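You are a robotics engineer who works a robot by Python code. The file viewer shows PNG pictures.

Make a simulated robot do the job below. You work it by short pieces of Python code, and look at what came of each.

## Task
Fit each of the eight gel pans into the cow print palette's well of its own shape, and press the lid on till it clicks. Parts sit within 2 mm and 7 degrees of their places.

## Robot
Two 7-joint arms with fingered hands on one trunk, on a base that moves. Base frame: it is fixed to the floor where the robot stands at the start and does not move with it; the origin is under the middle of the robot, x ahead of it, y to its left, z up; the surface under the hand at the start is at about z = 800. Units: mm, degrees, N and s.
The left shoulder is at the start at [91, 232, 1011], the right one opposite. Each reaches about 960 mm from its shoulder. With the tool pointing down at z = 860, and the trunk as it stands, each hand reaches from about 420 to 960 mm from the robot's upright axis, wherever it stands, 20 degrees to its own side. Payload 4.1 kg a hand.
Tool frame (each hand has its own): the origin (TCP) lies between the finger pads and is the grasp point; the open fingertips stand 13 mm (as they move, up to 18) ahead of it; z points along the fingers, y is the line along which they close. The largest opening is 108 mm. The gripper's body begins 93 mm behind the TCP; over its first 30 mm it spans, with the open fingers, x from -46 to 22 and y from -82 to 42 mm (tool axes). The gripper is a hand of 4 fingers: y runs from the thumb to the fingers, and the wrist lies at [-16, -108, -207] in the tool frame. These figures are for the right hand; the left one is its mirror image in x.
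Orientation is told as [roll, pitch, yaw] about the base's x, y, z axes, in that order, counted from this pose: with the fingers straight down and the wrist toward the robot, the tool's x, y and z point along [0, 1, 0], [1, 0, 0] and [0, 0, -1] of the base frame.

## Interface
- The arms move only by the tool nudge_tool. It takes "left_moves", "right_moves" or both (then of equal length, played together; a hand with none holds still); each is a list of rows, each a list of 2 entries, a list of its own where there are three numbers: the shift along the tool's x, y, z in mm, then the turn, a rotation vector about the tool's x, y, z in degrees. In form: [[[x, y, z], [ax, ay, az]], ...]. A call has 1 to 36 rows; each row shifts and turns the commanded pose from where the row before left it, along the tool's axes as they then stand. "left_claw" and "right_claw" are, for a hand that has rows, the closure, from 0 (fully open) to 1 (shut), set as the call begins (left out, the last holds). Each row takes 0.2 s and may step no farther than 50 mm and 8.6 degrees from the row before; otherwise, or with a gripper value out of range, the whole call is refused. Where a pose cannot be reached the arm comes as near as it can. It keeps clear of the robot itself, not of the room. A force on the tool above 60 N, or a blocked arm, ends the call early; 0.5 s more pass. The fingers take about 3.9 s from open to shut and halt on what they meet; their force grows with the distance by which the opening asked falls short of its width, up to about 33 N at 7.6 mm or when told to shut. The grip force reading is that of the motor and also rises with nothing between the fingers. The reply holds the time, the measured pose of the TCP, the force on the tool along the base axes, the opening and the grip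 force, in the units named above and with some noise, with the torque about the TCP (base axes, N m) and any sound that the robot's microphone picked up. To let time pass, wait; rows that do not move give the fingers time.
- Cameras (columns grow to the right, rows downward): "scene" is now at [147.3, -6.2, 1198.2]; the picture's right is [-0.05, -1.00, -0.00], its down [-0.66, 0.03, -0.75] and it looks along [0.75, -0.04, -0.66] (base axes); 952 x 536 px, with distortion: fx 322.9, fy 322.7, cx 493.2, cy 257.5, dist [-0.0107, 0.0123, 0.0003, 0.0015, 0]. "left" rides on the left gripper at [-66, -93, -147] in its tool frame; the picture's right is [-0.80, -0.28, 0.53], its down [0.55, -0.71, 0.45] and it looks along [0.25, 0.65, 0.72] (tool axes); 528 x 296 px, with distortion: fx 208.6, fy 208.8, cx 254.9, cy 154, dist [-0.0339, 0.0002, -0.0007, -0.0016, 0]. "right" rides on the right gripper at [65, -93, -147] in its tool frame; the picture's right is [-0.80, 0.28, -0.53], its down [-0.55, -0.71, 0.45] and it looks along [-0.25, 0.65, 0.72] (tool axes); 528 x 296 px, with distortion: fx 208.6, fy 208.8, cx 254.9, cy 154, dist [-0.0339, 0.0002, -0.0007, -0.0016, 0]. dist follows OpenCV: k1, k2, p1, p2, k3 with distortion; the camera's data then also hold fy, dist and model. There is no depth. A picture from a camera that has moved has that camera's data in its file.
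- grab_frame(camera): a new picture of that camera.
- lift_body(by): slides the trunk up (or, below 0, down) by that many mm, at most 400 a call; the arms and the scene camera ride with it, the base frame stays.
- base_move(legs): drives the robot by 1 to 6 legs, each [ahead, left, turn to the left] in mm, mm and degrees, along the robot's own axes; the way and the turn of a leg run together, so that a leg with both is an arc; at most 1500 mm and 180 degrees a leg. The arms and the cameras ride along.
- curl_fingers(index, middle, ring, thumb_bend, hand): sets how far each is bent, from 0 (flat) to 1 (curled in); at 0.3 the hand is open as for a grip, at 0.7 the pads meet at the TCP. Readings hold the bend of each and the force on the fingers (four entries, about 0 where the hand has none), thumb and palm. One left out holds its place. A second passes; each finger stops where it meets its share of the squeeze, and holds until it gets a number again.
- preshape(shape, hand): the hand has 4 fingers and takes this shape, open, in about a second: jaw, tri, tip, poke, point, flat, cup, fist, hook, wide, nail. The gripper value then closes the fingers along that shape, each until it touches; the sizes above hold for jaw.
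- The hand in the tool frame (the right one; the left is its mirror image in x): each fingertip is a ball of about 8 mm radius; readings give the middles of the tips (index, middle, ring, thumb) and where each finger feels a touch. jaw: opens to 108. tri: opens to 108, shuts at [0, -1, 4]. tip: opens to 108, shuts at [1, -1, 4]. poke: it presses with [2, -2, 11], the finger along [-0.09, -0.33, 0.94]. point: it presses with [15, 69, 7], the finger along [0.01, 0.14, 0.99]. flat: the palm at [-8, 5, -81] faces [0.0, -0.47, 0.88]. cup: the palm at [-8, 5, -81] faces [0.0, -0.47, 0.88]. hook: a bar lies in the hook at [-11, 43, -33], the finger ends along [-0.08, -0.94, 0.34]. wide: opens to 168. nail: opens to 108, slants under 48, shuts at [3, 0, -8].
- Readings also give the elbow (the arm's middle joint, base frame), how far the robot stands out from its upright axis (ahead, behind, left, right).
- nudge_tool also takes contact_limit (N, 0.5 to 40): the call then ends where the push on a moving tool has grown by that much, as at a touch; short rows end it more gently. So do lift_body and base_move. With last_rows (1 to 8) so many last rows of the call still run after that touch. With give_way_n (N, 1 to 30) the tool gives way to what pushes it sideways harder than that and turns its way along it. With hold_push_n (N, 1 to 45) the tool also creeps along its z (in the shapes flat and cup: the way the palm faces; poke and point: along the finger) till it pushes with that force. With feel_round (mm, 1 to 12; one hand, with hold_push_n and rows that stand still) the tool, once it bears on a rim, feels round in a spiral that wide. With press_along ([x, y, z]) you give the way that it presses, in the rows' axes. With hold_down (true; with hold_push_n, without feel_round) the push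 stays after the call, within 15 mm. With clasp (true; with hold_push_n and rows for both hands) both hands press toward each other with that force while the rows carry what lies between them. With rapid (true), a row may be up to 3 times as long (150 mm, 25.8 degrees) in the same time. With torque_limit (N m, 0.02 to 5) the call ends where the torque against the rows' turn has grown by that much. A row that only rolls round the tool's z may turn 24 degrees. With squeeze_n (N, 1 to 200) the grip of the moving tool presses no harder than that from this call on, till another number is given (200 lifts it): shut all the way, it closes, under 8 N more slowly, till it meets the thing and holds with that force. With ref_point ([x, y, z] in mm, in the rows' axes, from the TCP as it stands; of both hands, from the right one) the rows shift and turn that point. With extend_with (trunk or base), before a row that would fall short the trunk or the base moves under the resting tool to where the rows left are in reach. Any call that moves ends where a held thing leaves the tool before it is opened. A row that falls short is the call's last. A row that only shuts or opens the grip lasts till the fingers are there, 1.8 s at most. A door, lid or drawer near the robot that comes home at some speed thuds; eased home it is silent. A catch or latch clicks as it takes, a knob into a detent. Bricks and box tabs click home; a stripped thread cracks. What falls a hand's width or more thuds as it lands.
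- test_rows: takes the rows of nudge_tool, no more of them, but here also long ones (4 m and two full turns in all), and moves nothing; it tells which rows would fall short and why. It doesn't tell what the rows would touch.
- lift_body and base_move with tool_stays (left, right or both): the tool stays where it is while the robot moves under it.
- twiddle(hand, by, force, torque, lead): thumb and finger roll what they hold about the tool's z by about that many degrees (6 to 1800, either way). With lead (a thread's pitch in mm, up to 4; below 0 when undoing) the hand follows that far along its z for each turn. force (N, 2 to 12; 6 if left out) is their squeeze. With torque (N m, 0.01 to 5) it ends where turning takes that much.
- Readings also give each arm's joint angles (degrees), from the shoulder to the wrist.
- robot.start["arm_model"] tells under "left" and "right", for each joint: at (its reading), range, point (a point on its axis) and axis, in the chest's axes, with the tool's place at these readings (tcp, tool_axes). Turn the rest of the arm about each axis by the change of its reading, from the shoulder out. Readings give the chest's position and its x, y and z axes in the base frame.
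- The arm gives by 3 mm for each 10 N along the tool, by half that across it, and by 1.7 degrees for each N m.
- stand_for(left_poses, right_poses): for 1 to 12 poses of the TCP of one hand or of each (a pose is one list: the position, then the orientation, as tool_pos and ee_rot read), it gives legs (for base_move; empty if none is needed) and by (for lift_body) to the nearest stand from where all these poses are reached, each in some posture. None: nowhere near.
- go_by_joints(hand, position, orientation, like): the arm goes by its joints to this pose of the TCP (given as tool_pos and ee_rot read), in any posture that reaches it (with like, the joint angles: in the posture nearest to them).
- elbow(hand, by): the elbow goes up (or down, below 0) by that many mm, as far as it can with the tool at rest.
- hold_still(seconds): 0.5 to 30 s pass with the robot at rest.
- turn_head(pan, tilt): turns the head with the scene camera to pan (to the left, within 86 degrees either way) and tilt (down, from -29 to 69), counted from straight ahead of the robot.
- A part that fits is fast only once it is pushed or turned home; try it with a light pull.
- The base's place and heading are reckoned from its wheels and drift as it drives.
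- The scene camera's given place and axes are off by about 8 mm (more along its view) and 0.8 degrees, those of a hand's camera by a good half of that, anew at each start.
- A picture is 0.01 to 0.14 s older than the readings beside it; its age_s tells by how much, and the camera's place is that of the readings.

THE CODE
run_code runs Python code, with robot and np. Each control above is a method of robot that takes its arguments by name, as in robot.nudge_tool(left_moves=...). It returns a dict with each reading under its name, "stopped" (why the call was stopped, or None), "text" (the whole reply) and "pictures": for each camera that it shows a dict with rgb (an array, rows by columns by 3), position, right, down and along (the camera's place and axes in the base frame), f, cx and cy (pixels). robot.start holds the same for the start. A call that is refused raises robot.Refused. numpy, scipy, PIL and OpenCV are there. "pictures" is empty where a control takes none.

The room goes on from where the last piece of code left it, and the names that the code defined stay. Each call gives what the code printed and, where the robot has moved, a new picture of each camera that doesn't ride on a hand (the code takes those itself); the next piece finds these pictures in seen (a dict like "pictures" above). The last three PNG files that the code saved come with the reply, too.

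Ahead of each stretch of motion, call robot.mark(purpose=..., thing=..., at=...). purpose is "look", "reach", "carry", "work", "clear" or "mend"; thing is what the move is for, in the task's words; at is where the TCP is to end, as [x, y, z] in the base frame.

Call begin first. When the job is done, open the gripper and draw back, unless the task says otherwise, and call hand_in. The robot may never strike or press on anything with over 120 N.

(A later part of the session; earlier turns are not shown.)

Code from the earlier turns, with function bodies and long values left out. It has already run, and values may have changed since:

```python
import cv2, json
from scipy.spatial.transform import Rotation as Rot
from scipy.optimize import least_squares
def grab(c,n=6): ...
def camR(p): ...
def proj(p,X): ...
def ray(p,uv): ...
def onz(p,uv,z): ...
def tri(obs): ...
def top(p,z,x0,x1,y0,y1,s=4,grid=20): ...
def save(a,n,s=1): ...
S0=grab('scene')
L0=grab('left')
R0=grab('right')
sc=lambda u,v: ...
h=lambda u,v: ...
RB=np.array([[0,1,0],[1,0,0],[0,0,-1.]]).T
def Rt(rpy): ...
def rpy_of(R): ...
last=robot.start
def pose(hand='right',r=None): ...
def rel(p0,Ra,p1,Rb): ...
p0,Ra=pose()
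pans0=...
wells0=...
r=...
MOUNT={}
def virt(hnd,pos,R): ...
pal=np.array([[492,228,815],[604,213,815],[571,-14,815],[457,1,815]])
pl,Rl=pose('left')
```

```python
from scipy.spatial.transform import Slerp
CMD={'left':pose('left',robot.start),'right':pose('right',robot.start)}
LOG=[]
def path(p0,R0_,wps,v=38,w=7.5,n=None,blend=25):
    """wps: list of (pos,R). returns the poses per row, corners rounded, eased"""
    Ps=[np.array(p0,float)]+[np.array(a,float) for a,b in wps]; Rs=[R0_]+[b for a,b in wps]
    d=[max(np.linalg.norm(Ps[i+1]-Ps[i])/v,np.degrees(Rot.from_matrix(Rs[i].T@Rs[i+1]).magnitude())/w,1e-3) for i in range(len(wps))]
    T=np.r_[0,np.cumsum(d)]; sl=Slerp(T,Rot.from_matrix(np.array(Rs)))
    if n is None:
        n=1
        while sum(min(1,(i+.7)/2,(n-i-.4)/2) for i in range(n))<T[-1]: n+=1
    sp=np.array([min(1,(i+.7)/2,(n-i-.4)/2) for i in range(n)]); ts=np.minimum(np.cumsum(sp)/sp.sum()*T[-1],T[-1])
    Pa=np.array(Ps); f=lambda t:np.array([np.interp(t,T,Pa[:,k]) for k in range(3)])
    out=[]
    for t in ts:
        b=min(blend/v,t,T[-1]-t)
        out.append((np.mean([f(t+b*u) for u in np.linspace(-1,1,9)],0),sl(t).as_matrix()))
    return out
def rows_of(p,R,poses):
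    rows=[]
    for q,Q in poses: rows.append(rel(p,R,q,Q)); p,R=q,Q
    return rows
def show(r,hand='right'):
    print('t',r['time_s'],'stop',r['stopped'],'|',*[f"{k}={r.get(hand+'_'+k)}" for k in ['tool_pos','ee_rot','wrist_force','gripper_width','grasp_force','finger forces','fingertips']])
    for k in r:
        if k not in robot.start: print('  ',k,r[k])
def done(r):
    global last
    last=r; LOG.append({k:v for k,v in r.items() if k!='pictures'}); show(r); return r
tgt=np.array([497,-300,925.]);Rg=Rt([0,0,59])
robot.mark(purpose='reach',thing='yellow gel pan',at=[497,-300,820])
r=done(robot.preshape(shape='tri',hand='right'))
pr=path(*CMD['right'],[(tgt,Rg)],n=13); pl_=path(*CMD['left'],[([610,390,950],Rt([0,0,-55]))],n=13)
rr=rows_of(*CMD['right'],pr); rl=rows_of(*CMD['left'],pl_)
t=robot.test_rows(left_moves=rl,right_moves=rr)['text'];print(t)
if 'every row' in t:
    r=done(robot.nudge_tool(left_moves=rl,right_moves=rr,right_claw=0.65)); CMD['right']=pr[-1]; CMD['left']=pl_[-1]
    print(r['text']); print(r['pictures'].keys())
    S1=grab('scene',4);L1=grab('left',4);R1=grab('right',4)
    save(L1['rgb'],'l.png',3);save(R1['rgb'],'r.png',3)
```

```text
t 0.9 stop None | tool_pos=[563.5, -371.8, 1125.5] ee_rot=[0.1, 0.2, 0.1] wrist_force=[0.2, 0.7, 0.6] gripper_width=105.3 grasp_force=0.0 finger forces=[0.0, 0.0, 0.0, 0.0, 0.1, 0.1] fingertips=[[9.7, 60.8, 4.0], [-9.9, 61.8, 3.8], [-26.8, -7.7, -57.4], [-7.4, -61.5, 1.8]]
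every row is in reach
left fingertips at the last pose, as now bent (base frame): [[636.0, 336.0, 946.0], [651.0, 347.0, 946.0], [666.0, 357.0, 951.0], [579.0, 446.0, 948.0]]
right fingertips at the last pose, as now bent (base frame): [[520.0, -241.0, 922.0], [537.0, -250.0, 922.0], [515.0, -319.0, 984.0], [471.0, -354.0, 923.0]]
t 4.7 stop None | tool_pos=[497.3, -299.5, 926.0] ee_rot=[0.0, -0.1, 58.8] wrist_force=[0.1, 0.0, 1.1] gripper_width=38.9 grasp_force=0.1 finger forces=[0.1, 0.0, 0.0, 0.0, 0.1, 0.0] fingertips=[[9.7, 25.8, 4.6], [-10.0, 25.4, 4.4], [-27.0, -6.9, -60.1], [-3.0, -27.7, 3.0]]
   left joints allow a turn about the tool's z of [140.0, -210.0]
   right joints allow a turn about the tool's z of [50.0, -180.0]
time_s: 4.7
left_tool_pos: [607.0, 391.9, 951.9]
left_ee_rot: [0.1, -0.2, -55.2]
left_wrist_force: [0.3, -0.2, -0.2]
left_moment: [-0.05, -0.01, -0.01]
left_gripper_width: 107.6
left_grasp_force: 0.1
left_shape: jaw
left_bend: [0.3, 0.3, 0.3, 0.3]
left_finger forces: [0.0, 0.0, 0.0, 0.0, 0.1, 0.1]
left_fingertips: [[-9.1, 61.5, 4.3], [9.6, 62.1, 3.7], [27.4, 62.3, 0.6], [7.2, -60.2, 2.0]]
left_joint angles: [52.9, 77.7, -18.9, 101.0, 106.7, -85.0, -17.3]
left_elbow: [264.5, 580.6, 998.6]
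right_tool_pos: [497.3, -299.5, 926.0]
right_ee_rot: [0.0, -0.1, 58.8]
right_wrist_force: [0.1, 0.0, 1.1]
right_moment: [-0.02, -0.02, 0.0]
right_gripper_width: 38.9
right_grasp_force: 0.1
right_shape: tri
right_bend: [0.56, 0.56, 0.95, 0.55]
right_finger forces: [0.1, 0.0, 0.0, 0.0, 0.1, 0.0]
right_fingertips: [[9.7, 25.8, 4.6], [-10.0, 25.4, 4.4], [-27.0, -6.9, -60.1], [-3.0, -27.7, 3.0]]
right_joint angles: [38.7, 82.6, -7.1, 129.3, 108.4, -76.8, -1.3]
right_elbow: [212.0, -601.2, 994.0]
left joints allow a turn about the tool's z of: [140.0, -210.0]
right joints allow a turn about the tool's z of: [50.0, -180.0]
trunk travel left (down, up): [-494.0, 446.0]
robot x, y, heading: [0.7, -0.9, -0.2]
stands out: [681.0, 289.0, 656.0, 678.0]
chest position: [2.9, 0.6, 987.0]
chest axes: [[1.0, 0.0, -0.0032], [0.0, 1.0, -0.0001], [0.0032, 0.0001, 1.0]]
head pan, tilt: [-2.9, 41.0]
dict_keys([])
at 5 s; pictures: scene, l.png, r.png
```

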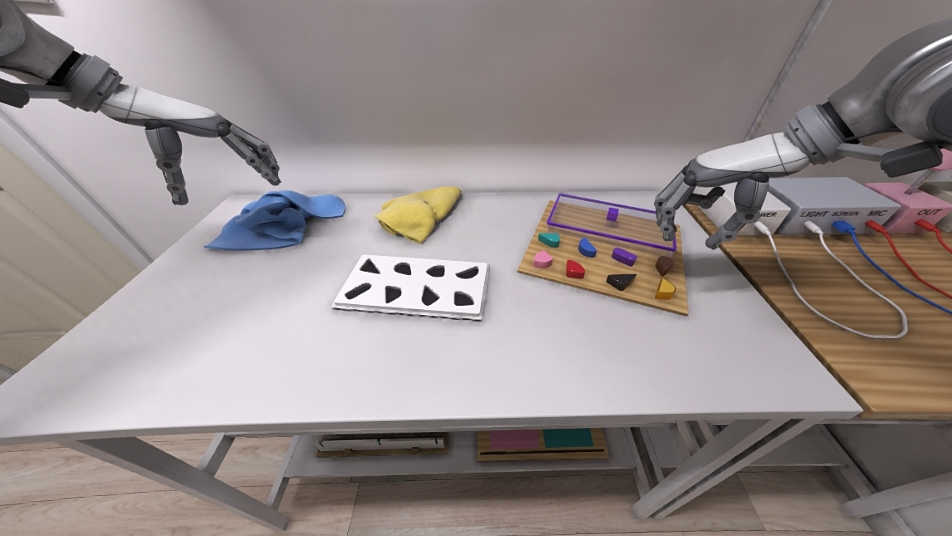

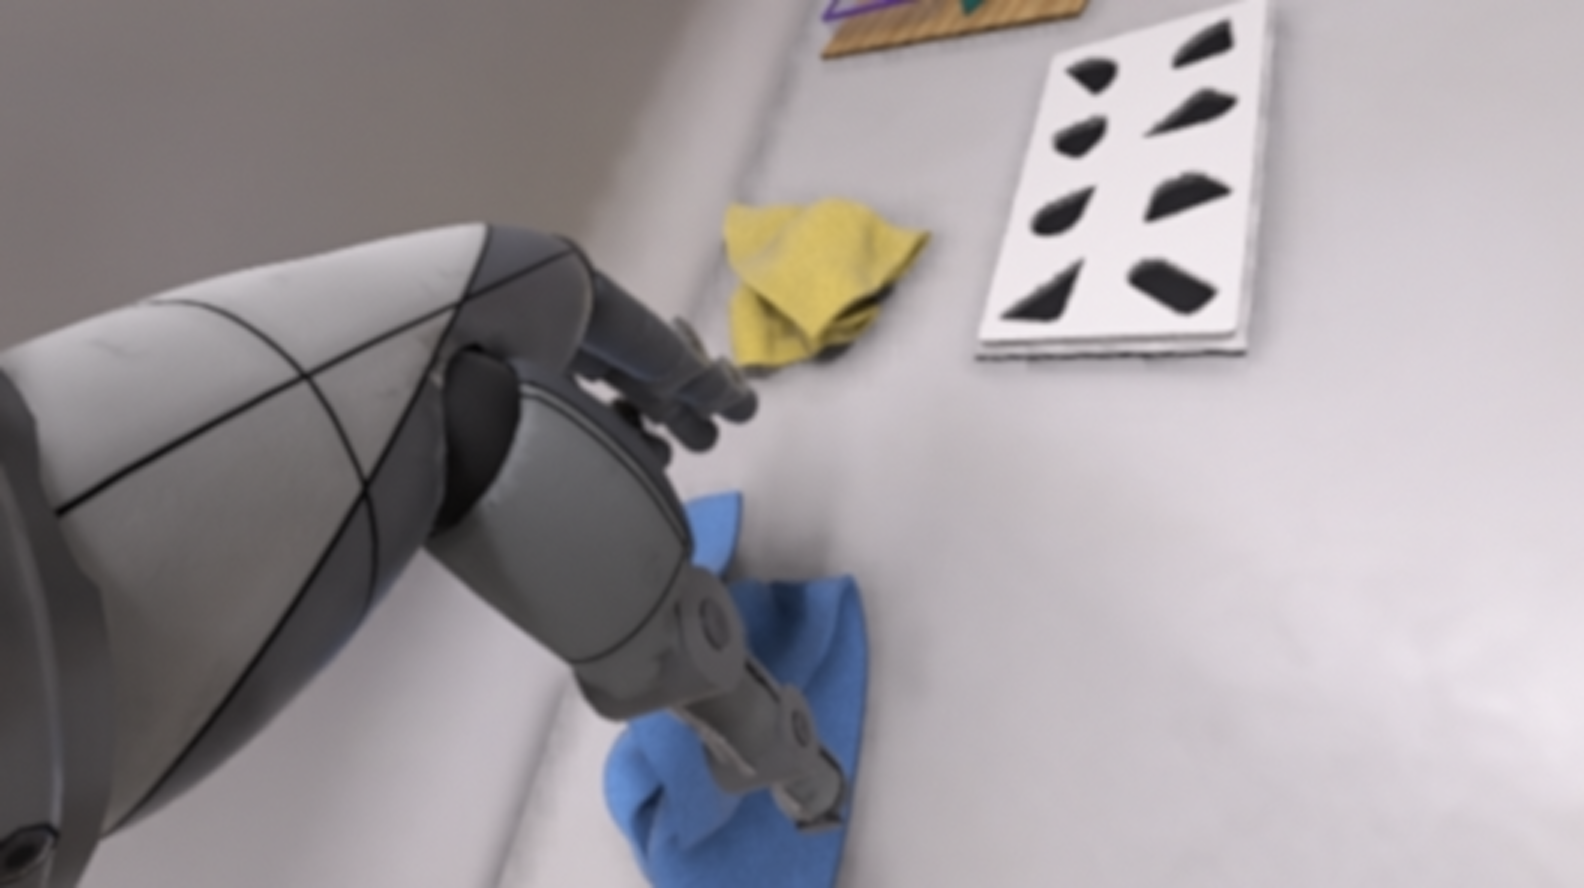

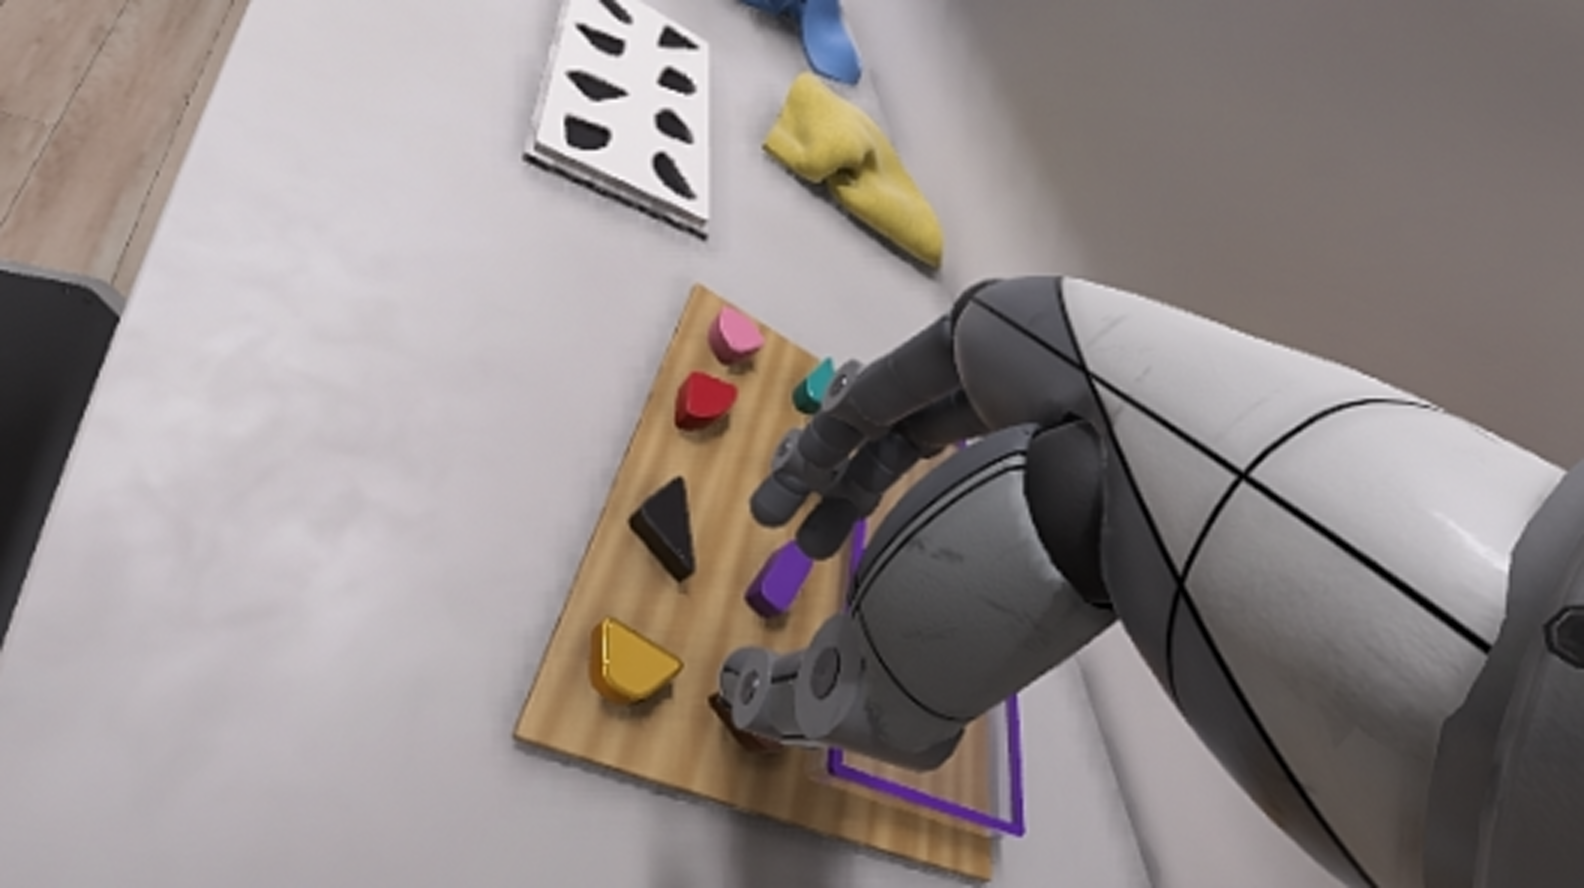

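```python
from scipy import ndimage as ndi
print(S1['position'],S1['along'],S0['position'],S0['along'])
for hnd,pp in [('left',L1),('right',R1)]:
    p_,R_=pose(hnd); print(hnd,R_.T@(pp['position']-p_),np.degrees(Rot.from_matrix(MOUNT[hnd][1].T@R_.T@camR(pp)).as_rotvec()))
def samp(p,uv,order=3):
    uv=np.asarray(uv); 
    if order==3:
        if 'spl' not in p: p['spl']=[ndi.spline_filter(p['rgb'][...,k].astype(float),mode='nearest') for k in range(3)]
        return np.stack([ndi.map_coordinates(p['spl'][k],[uv[...,1],uv[...,0]],order=3,prefilter=False,mode='nearest') for k in range(3)],-1)
    return np.stack([ndi.map_coordinates(p['rgb'][...,k].astype(float),[uv[...,1],uv[...,0]],order=1,mode='nearest') for k in range(3)],-1)
def well_cent(p,uv0,z=815):
    c=onz(p,np.array(uv0,float),z); g=np.arange(-36,36,.25); X,Y=np.meshgrid(c[0]+g,c[1]+g,indexing='ij')
    im=samp(p,proj(p,np.stack([X,Y,np.full_like(X,z)],-1))).mean(-1)
    n=len(g)//2; th=(np.percentile(im,65)+70)/2
    lab,_=ndi.label(im<th); m=lab==lab[n,n]; assert lab[n,n]>0
    return proj(p,[X[m].mean(),Y[m].mean(),z]),m.sum()/16
IM=dict(S0=S0,L0=L0,R0=R0,S1=S1,L1=L1,R1=R1)
OBS=[]
for k,xy in wells0.items():
    for n_ in ['S0','S1']:
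        uv,a=well_cent(IM[n_],proj(S0,[*xy,815])); OBS.append((n_,'w'+k,uv,.15))
for k,uv in dict(black=(1055,300),brown=(1060,215),pink=(1080,137),blue=(1096,75),purple=(1172,287),yellow=(1185,195),teal=(1200,110),red=(1208,43)).items():
    uv,a=well_cent(L1,h(*uv)); OBS.append(('L1','w'+k,uv,.2))
for k,uv in dict(black=(675,39),brown=(677,80),pink=(673,125),blue=(672,174),yellow=(605,42),teal=(596,86),red=(586,133)).items():
    uv,a=well_cent(R1,h(*uv)); OBS.append(('R1','w'+k,uv,.2))
for nm,l in dict(bNL=[('S0',sc(829,402)),('L0',h(1377,846)),('R0',h(36,473)),('R1',h(697,284))],bNR=[('S0',sc(1511,575)),('R0',h(326,879)),('R1',h(515,734))],
  bFL=[('S0',sc(957,121)),('L0',h(1230,421)),('R0',h(444,336))],bFR=[('S0',sc(1478,218)),('R0',h(652,603)),('R1',h(990,878))],
  lNL=[('S0',sc(951,211)),('L0',h(1342,575)),('R0',h(302,399))],lFL=[('S0',sc(1002,94)),('L0',h(1273,399)),('R0',h(461,343))],
  lNR=[('S0',sc(1460,318)),('R0',h(514,682)),('R1',h(834,768))],lFR=[('S0',sc(1451,179)),('R0',h(644,579)),('R1',h(1019,830))],
  knob=[('S0',sc(1212,160)),('R0',h(492,484))]).items():
    for n_,uv in l: OBS.append((n_,nm,uv,.6))
p_,R_=pose(); tips=np.array(last['right_fingertips'])
print((proj(R1,p_+tips@R_.T)+.5)*3-.5, proj(S1,p_+tips@R_.T))
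def crop(p,c,w,s,marks=(),polys=(),gain=1):
    u0,v0=int(c[0]-w),int(c[1]-w)
    U,V=np.meshgrid(u0+np.arange(2*w*s)/s,v0+np.arange(2*w*s)/s)
    im=np.clip(gain*cv2.remap(p['rgb'].astype(np.float32),U.astype(np.float32),V.astype(np.float32),cv2.INTER_CUBIC),0,255).astype(np.uint8)
    for m in marks: cv2.circle(im,(int((m[0]-u0)*s*16),int((m[1]-v0)*s*16)),int(16*(m[2]*s if len(m)>2 else 1.5)),(0,255,0),1,cv2.LINE_AA,4)
    for q in polys: cv2.polylines(im,[((np.array(q)-[u0,v0])*s*16).astype(np.int32)],True,(0,255,255),1,cv2.LINE_AA,4)
    return im
def tipmarks(p,r=None,hand='right'):
    r=r or last; p_,R_=pose(hand,r); X=p_+np.array(r[hand+'_fingertips'])@R_.T
    return [(*proj(p,x),8*p['f']/((x-p['position'])@p['along'])) for x in X]
save(np.hstack([crop(R1,(260,195),50,8,tipmarks(R1)),crop(S1,(690,225),50,8,tipmarks(S1))]),'a.png')
```

```text
[ 146.    -4.6 1198.6] [ 0.7512 -0.0384 -0.659 ] [ 147.3   -6.2 1198.2] [ 0.7505 -0.0375 -0.6598]
left [ -66.69893962  -91.69272559 -146.13759108] [-0.0909543   0.04215109 -0.26580095]
right [  66.24061416  -93.63672298 -148.06365234] [-0.09935279  0.10694674 -0.21066539]
[[756.06303894 509.58613587]
 [803.91272044 541.97213535]
 [989.68149893 590.3225589 ]
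 [739.17539172 681.17861995]] [[667.98707692 233.01635624]
 [669.87752761 225.87518866]
 [714.99200652 186.6288061 ]
 [710.82504414 238.29009914]]
at 5 s; pictures: a.png
```

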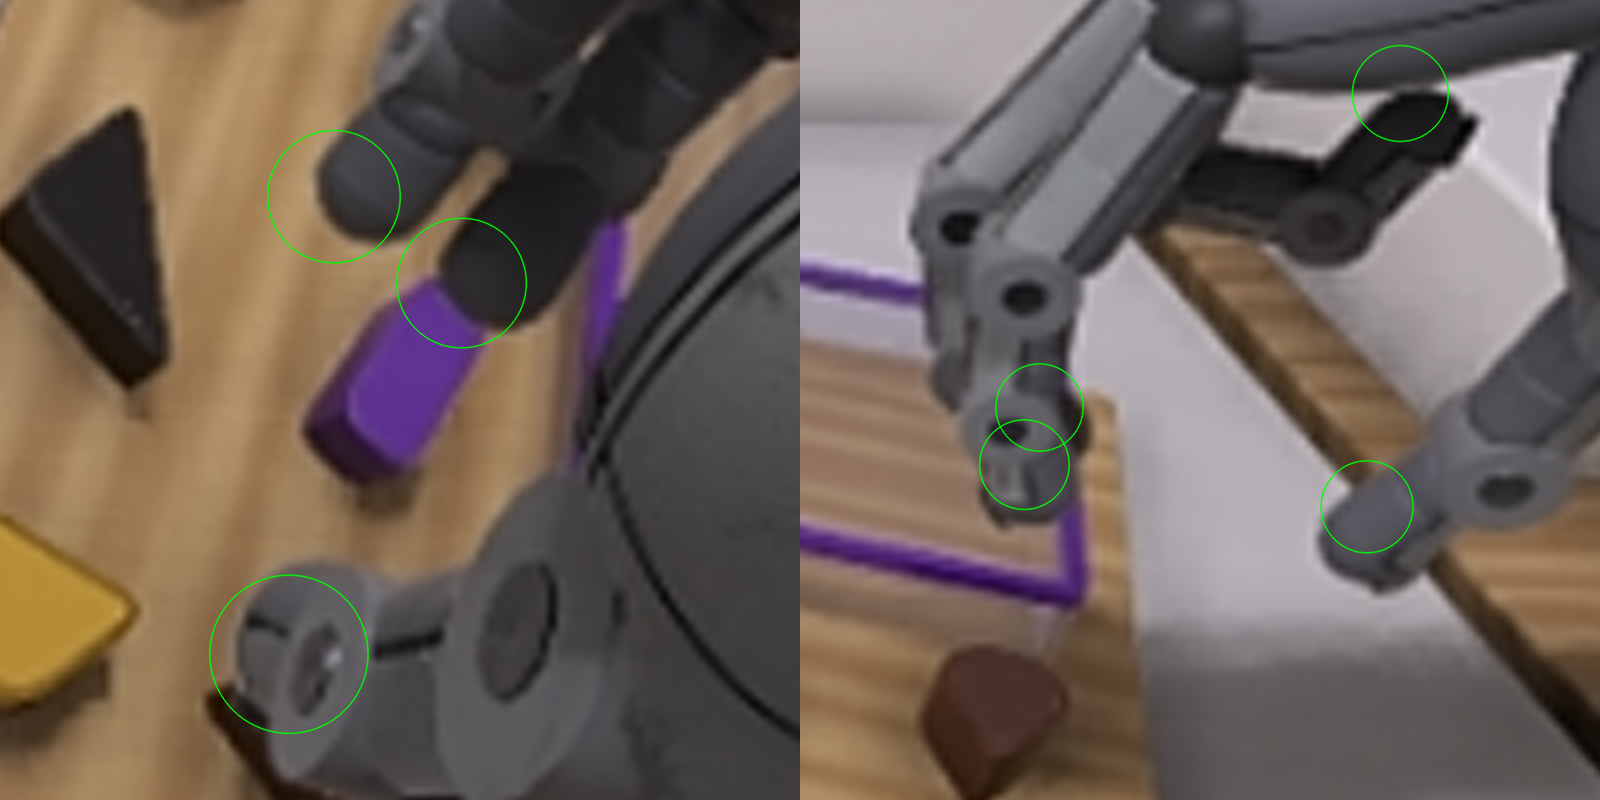

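```python
for n_ in ['S0','L0','R0']: IM[n_]['r']=robot.start
for n_ in ['S1','L1','R1']: IM[n_]['r']=last
def corr(p,d):
    q=dict(p); C=camR(p); q['position']=p['position']+C@d[:3]; C2=C@Rot.from_rotvec(np.radians(d[3:])).as_matrix()
    q['right'],q['down'],q['along']=C2.T; return q
TIPOBS=[('R1',0,np.array([380,178])/8+[210,145]),('R1',1,np.array([503,267])/8+[210,145]),('R1',3,np.array([313,640])/8+[210,145]),
        ('S1',0,np.array([232,480])/8+[640,175]),('S1',3,np.array([565,537])/8+[640,175]),('R0',0,h(803,428)),('R0',1,h(845,457)),('R0',2,h(889,478)),
        ('L0',0,h(736,399)),('L0',1,h(697,430)),('L1',0,h(736,399)),('L1',1,h(697,430))]
def BA():
    names=sorted({o[1] for o in OBS}); ims=sorted({o[0] for o in OBS}); cams=['scene','left','right']
    X0=[]
    for nm in names:
        o=[(IM[a],uv) for a,b,uv,s in OBS if b==nm]; X0.append(tri(o)[0])
    def un(x):
        M={c:x[6*i:6*i+6] for i,c in enumerate(cams)}; D={n:x[18+6*i:24+6*i] for i,n in enumerate(ims)}
        X=dict(zip(names,x[18+6*len(ims):].reshape(-1,3))); return M,D,X
    def res(x):
        M,D,X=un(x); Q={n:corr(IM[n],M[IM[n]['cam']]+D[n]) for n in ims}; out=[]
        for a,b,uv,s in OBS: out.append((proj(Q[a],X[b])-uv)/s)
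        for a,i,uv in TIPOBS:
            hd='left' if a[0]=='L' else 'right'; p_,R_=pose(hd,IM[a]['r']); out.append((proj(Q[a],p_+R_@np.array(IM[a]['r'][hd+'_fingertips'][i]))-uv)/1.2)
        for c in cams: out.append(M[c]/(np.array([5,5,8,.6,.6,.6])*(1 if c=='scene' else .6)))
        for n in ims: out.append(D[n]/np.array([.6,.6,.6,.1,.1,.1]))
        for g in 'wbl':
            z=np.array([X[k][2] for k in names if k[0]==g]); out.append((z-z.mean())/.15)
        return np.concatenate(out)
    s=least_squares(res,np.r_[np.zeros(18+6*len(ims)),np.ravel(X0)],loss='soft_l1',f_scale=2)
    return un(s.x),s
(M,D,X),s=BA()
np.set_printoptions(precision=2,suppress=True,linewidth=160)
print(M);print(D)
for k in X: print(k,X[k])
print(np.sqrt(np.mean(s.fun[:2*len(OBS)]**2)), s.fun[2*len(OBS):2*len(OBS)+2*len(TIPOBS)])
Q={n:corr(IM[n],M[IM[n]['cam']]+D[n]) for n in D}
zp=X['wred'][2]; zb=X['bNR'][2]
save(np.vstack([top(Q[n],zp,450,620,-30,240,3) for n in ['S1','L1','R1']]),'a.png')
save(np.hstack([top(Q[n],zb+15,470,570,-330,-200,5) for n in ['S1','R0','R1']]),'b.png')
```

```text
{'scene': array([ 0.47, -3.56, -5.02, -0.33, -0.4 , -0.65]), 'left': array([ 2.1 , 10.21,  5.99, -0.26, -0.19, -0.23]), 'right': array([-2.22,  2.08,  3.83, -0.19, -0.74, -0.64])}
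{'L0': array([ 0.42, -0.03,  0.05, -0.01,  0.03, -0.02]), 'L1': array([-0.33,  0.24,  0.03, -0.01, -0.05,  0.01]), 'R0': array([-0.01,  0.12, -0.24, -0.04,  0.01, -0.01]), 'R1': array([-0.07, -0.04,  0.3 ,  0.03, -0.05, -0.02]), 'S0': array([-0.02, -0.07,  0.24, -0.01, -0.01, -0.01]), 'S1': array([ 0.02,  0.02, -0.27,  0.  , -0.  , -0.  ])}
bFL [ 792.12 -162.63  805.45]
bFR [ 686.81 -419.8   805.45]
bNL [560.13 -65.29 805.44]
bNR [ 452.16 -321.96  805.45]
knob [ 682.69 -267.4   847.09]
lFL [ 780.33 -182.56  828.09]
lFR [ 690.81 -398.9   828.08]
lNL [ 672.09 -136.27  828.05]
lNR [ 580.76 -353.    828.07]
wblack [568.3  197.39 813.15]
wblue [547.35  21.7  813.11]
wbrown [563.01 137.33 813.11]
wpink [554.27  77.67 813.12]
wpurple [512.08 201.78 813.12]
wred [488.21  29.9  813.1 ]
wteal [496.04  84.23 813.19]
wyellow [504.33 144.89 813.14]
0.38261687798189437 [-0.64 -0.12 -0.03 -0.    1.35  0.2  -0.04  0.67  0.75 -0.45 -0.94  0.14 -0.15 -0.3  -0.13  0.17  1.05  0.01  0.2   0.06  0.14  1.   -1.05  0.17]
at 5 s; pictures: a.png, b.png
```

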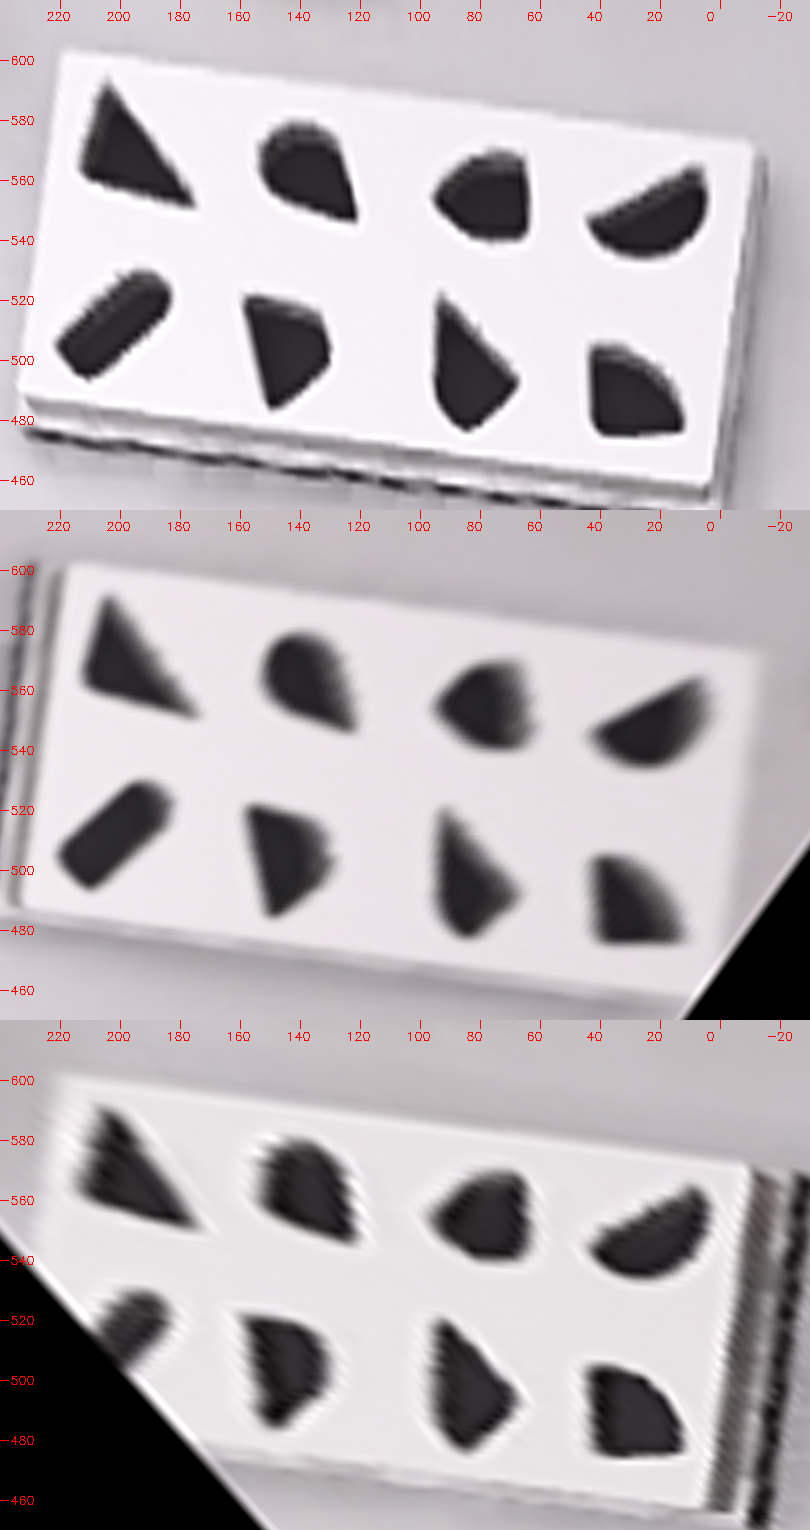

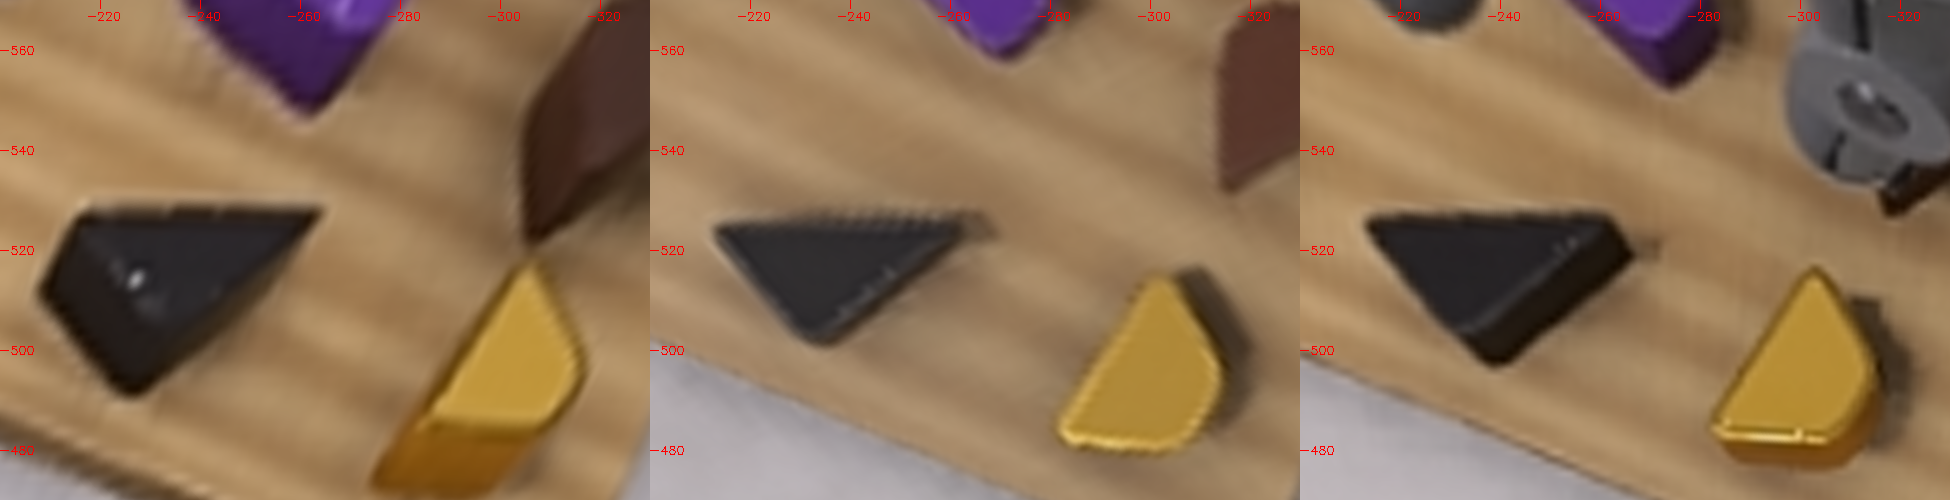

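```python
save(np.hstack([top(Q[n],822,465,530,-330,-270,10,10) for n in ['S1','R0','R1']]),'b.png')
save(top(Q['R0'],822,470,660,-350,-85,6,10),'a.png')
save(top(Q['S1'],813.1,460,610,-10,230,7,10),'c.png')
```

```text
at 5 s; pictures: b.png, a.png, c.png
```

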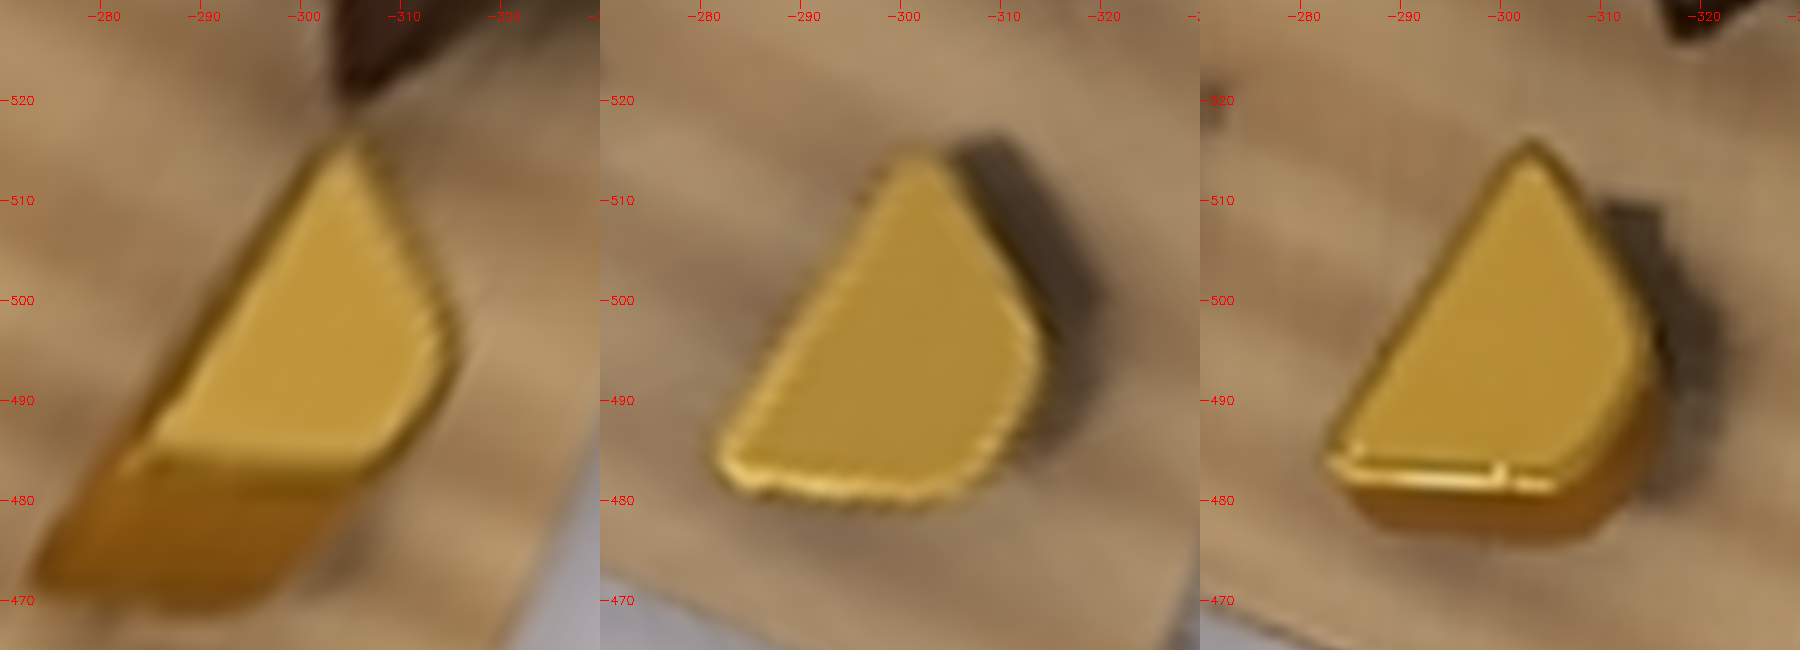

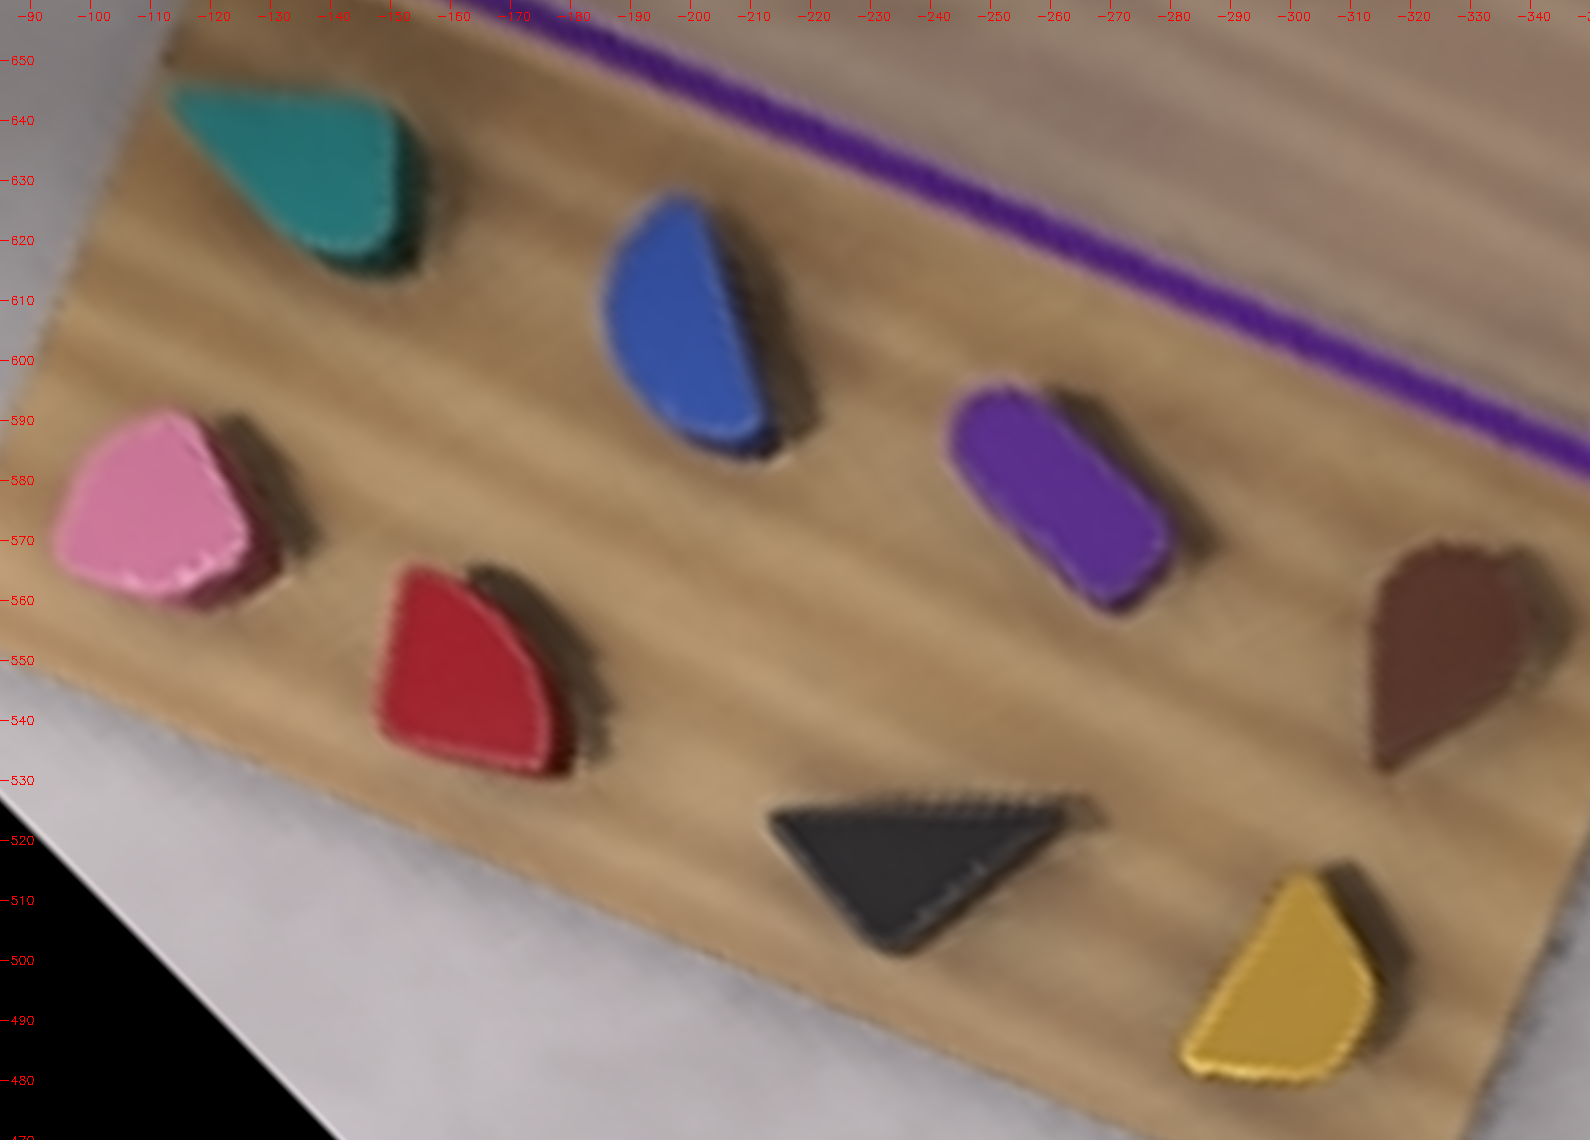

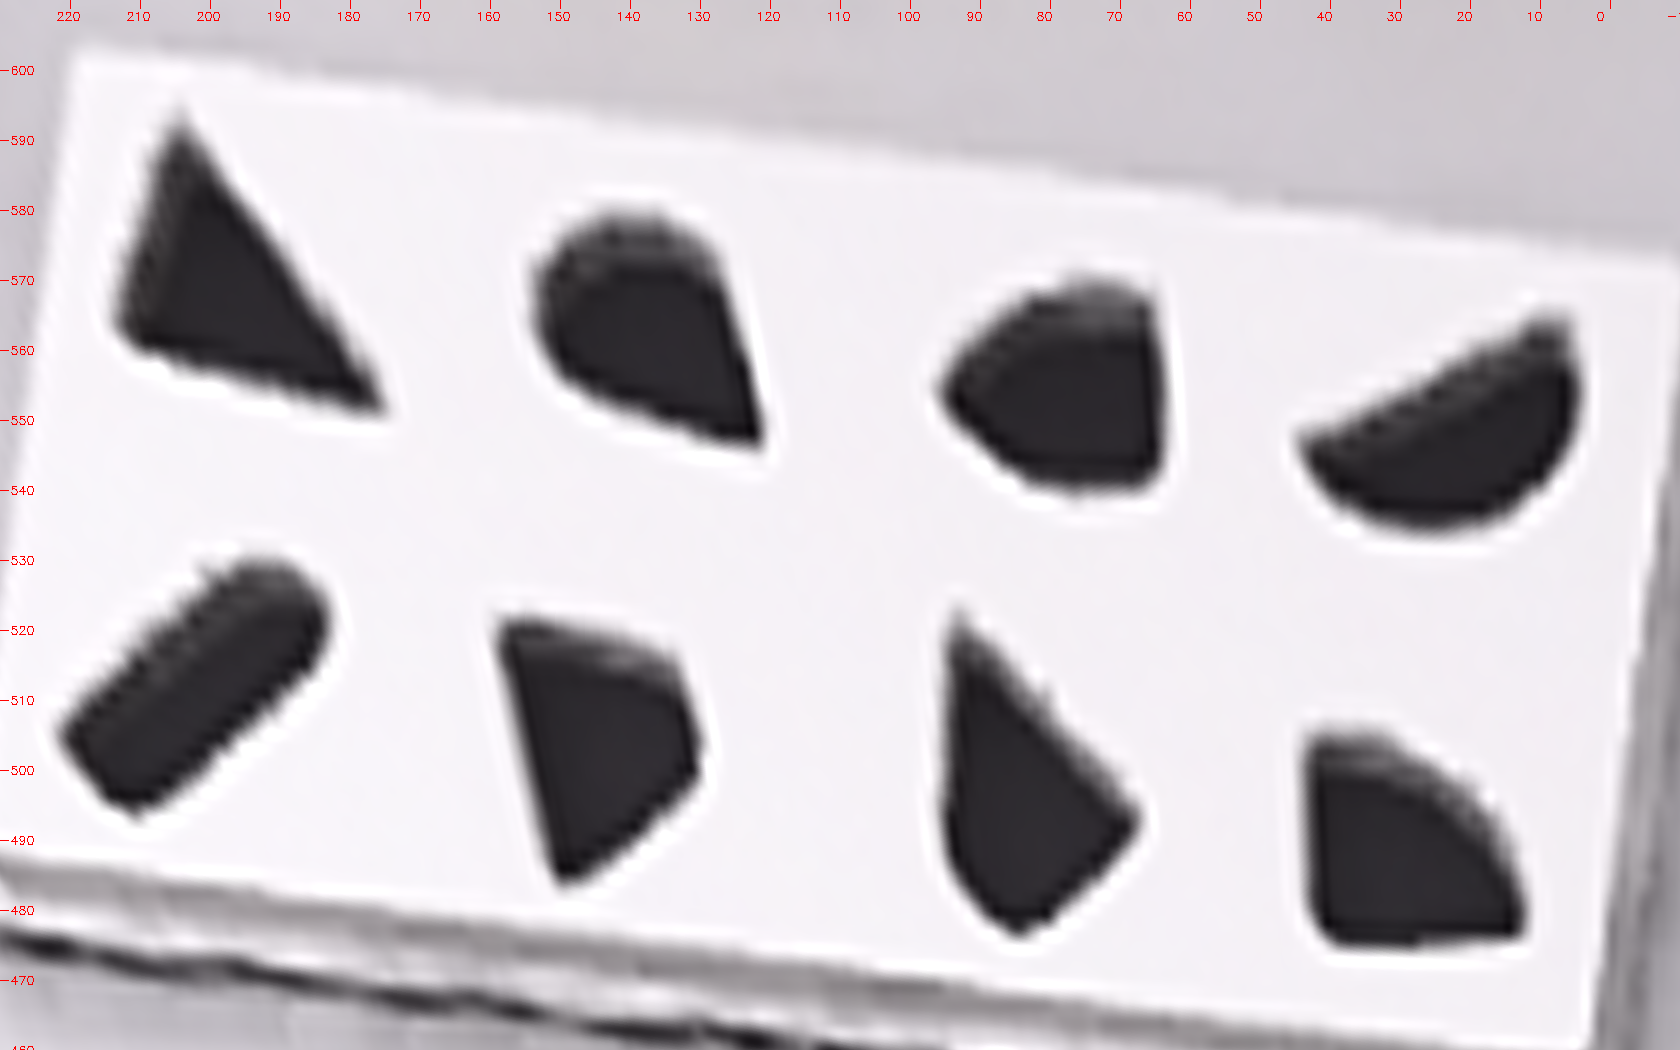

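```python
def move(wps,claw=None,v=38,w=7.5,n=None,blend=25,still=0,check=True,**kw):
    ps=path(*CMD['right'],wps,v=v,w=w,n=n,blend=blend); ps=ps+[ps[-1]]*still
    rows=rows_of(*CMD['right'],ps)
    if check:
        t=robot.test_rows(right_moves=rows)['text']
        assert 'every row' in t,t
    if claw is not None: kw['right_claw']=claw
    r=done(robot.nudge_tool(right_moves=rows,**kw))
    CMD['right']=ps[-1] if not r['stopped'] else pose('right',r)
    return r
NI=[1]
def snap(cams='RS',n=3):
    NI[0]+=1; out=[]
    for c in cams:
        p=grab(dict(R='right',S='scene',L='left')[c],n); p['r']=last; p['cmd']=CMD['right']; p['name']=c+str(NI[0]); IM[p['name']]=p; out.append(p)
    print('snap',NI[0]); return out
r=move([([494.3,-300.7,846],Rt([0,0,57.7]))],v=25)
R2,S2=snap()
p_,R_=pose(); print(R_.T@(R2['position']-p_),np.degrees(Rot.from_matrix(MOUNT['right'][1].T@R_.T@camR(R2)).as_rotvec()))
q=corr(R2,M['right']); qs=corr(S2,M['scene'])
save(R2['rgb'],'r.png',3)
save(np.hstack([crop(q,(250,200),50,8,tipmarks(q)),crop(qs,(665,275),40,10,tipmarks(qs))]),'a.png')
save(np.hstack([top(x,822,465,530,-330,-270,10,10) for x in [Q['R1'],q]]),'b.png')
```

```text
t 6.2 stop None | tool_pos=[493.4, -300.3, 846.3] ee_rot=[-0.2, -0.3, 57.8] wrist_force=[0.0, 0.3, -0.5] gripper_width=38.9 grasp_force=0.0 finger forces=[0.0, 0.0, 0.0, 0.0, 0.1, 0.0] fingertips=[[9.7, 25.8, 4.6], [-10.0, 25.4, 4.4], [-27.0, -6.9, -60.1], [-3.0, -27.7, 3.0]]
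   right joints allow a turn about the tool's z of [30.0, -190.0]
snap 2
[  65.45  -92.65 -147.92] [-0.08  0.04 -0.27]
at 6 s; pictures: scene, r.png, a.png, b.png
```

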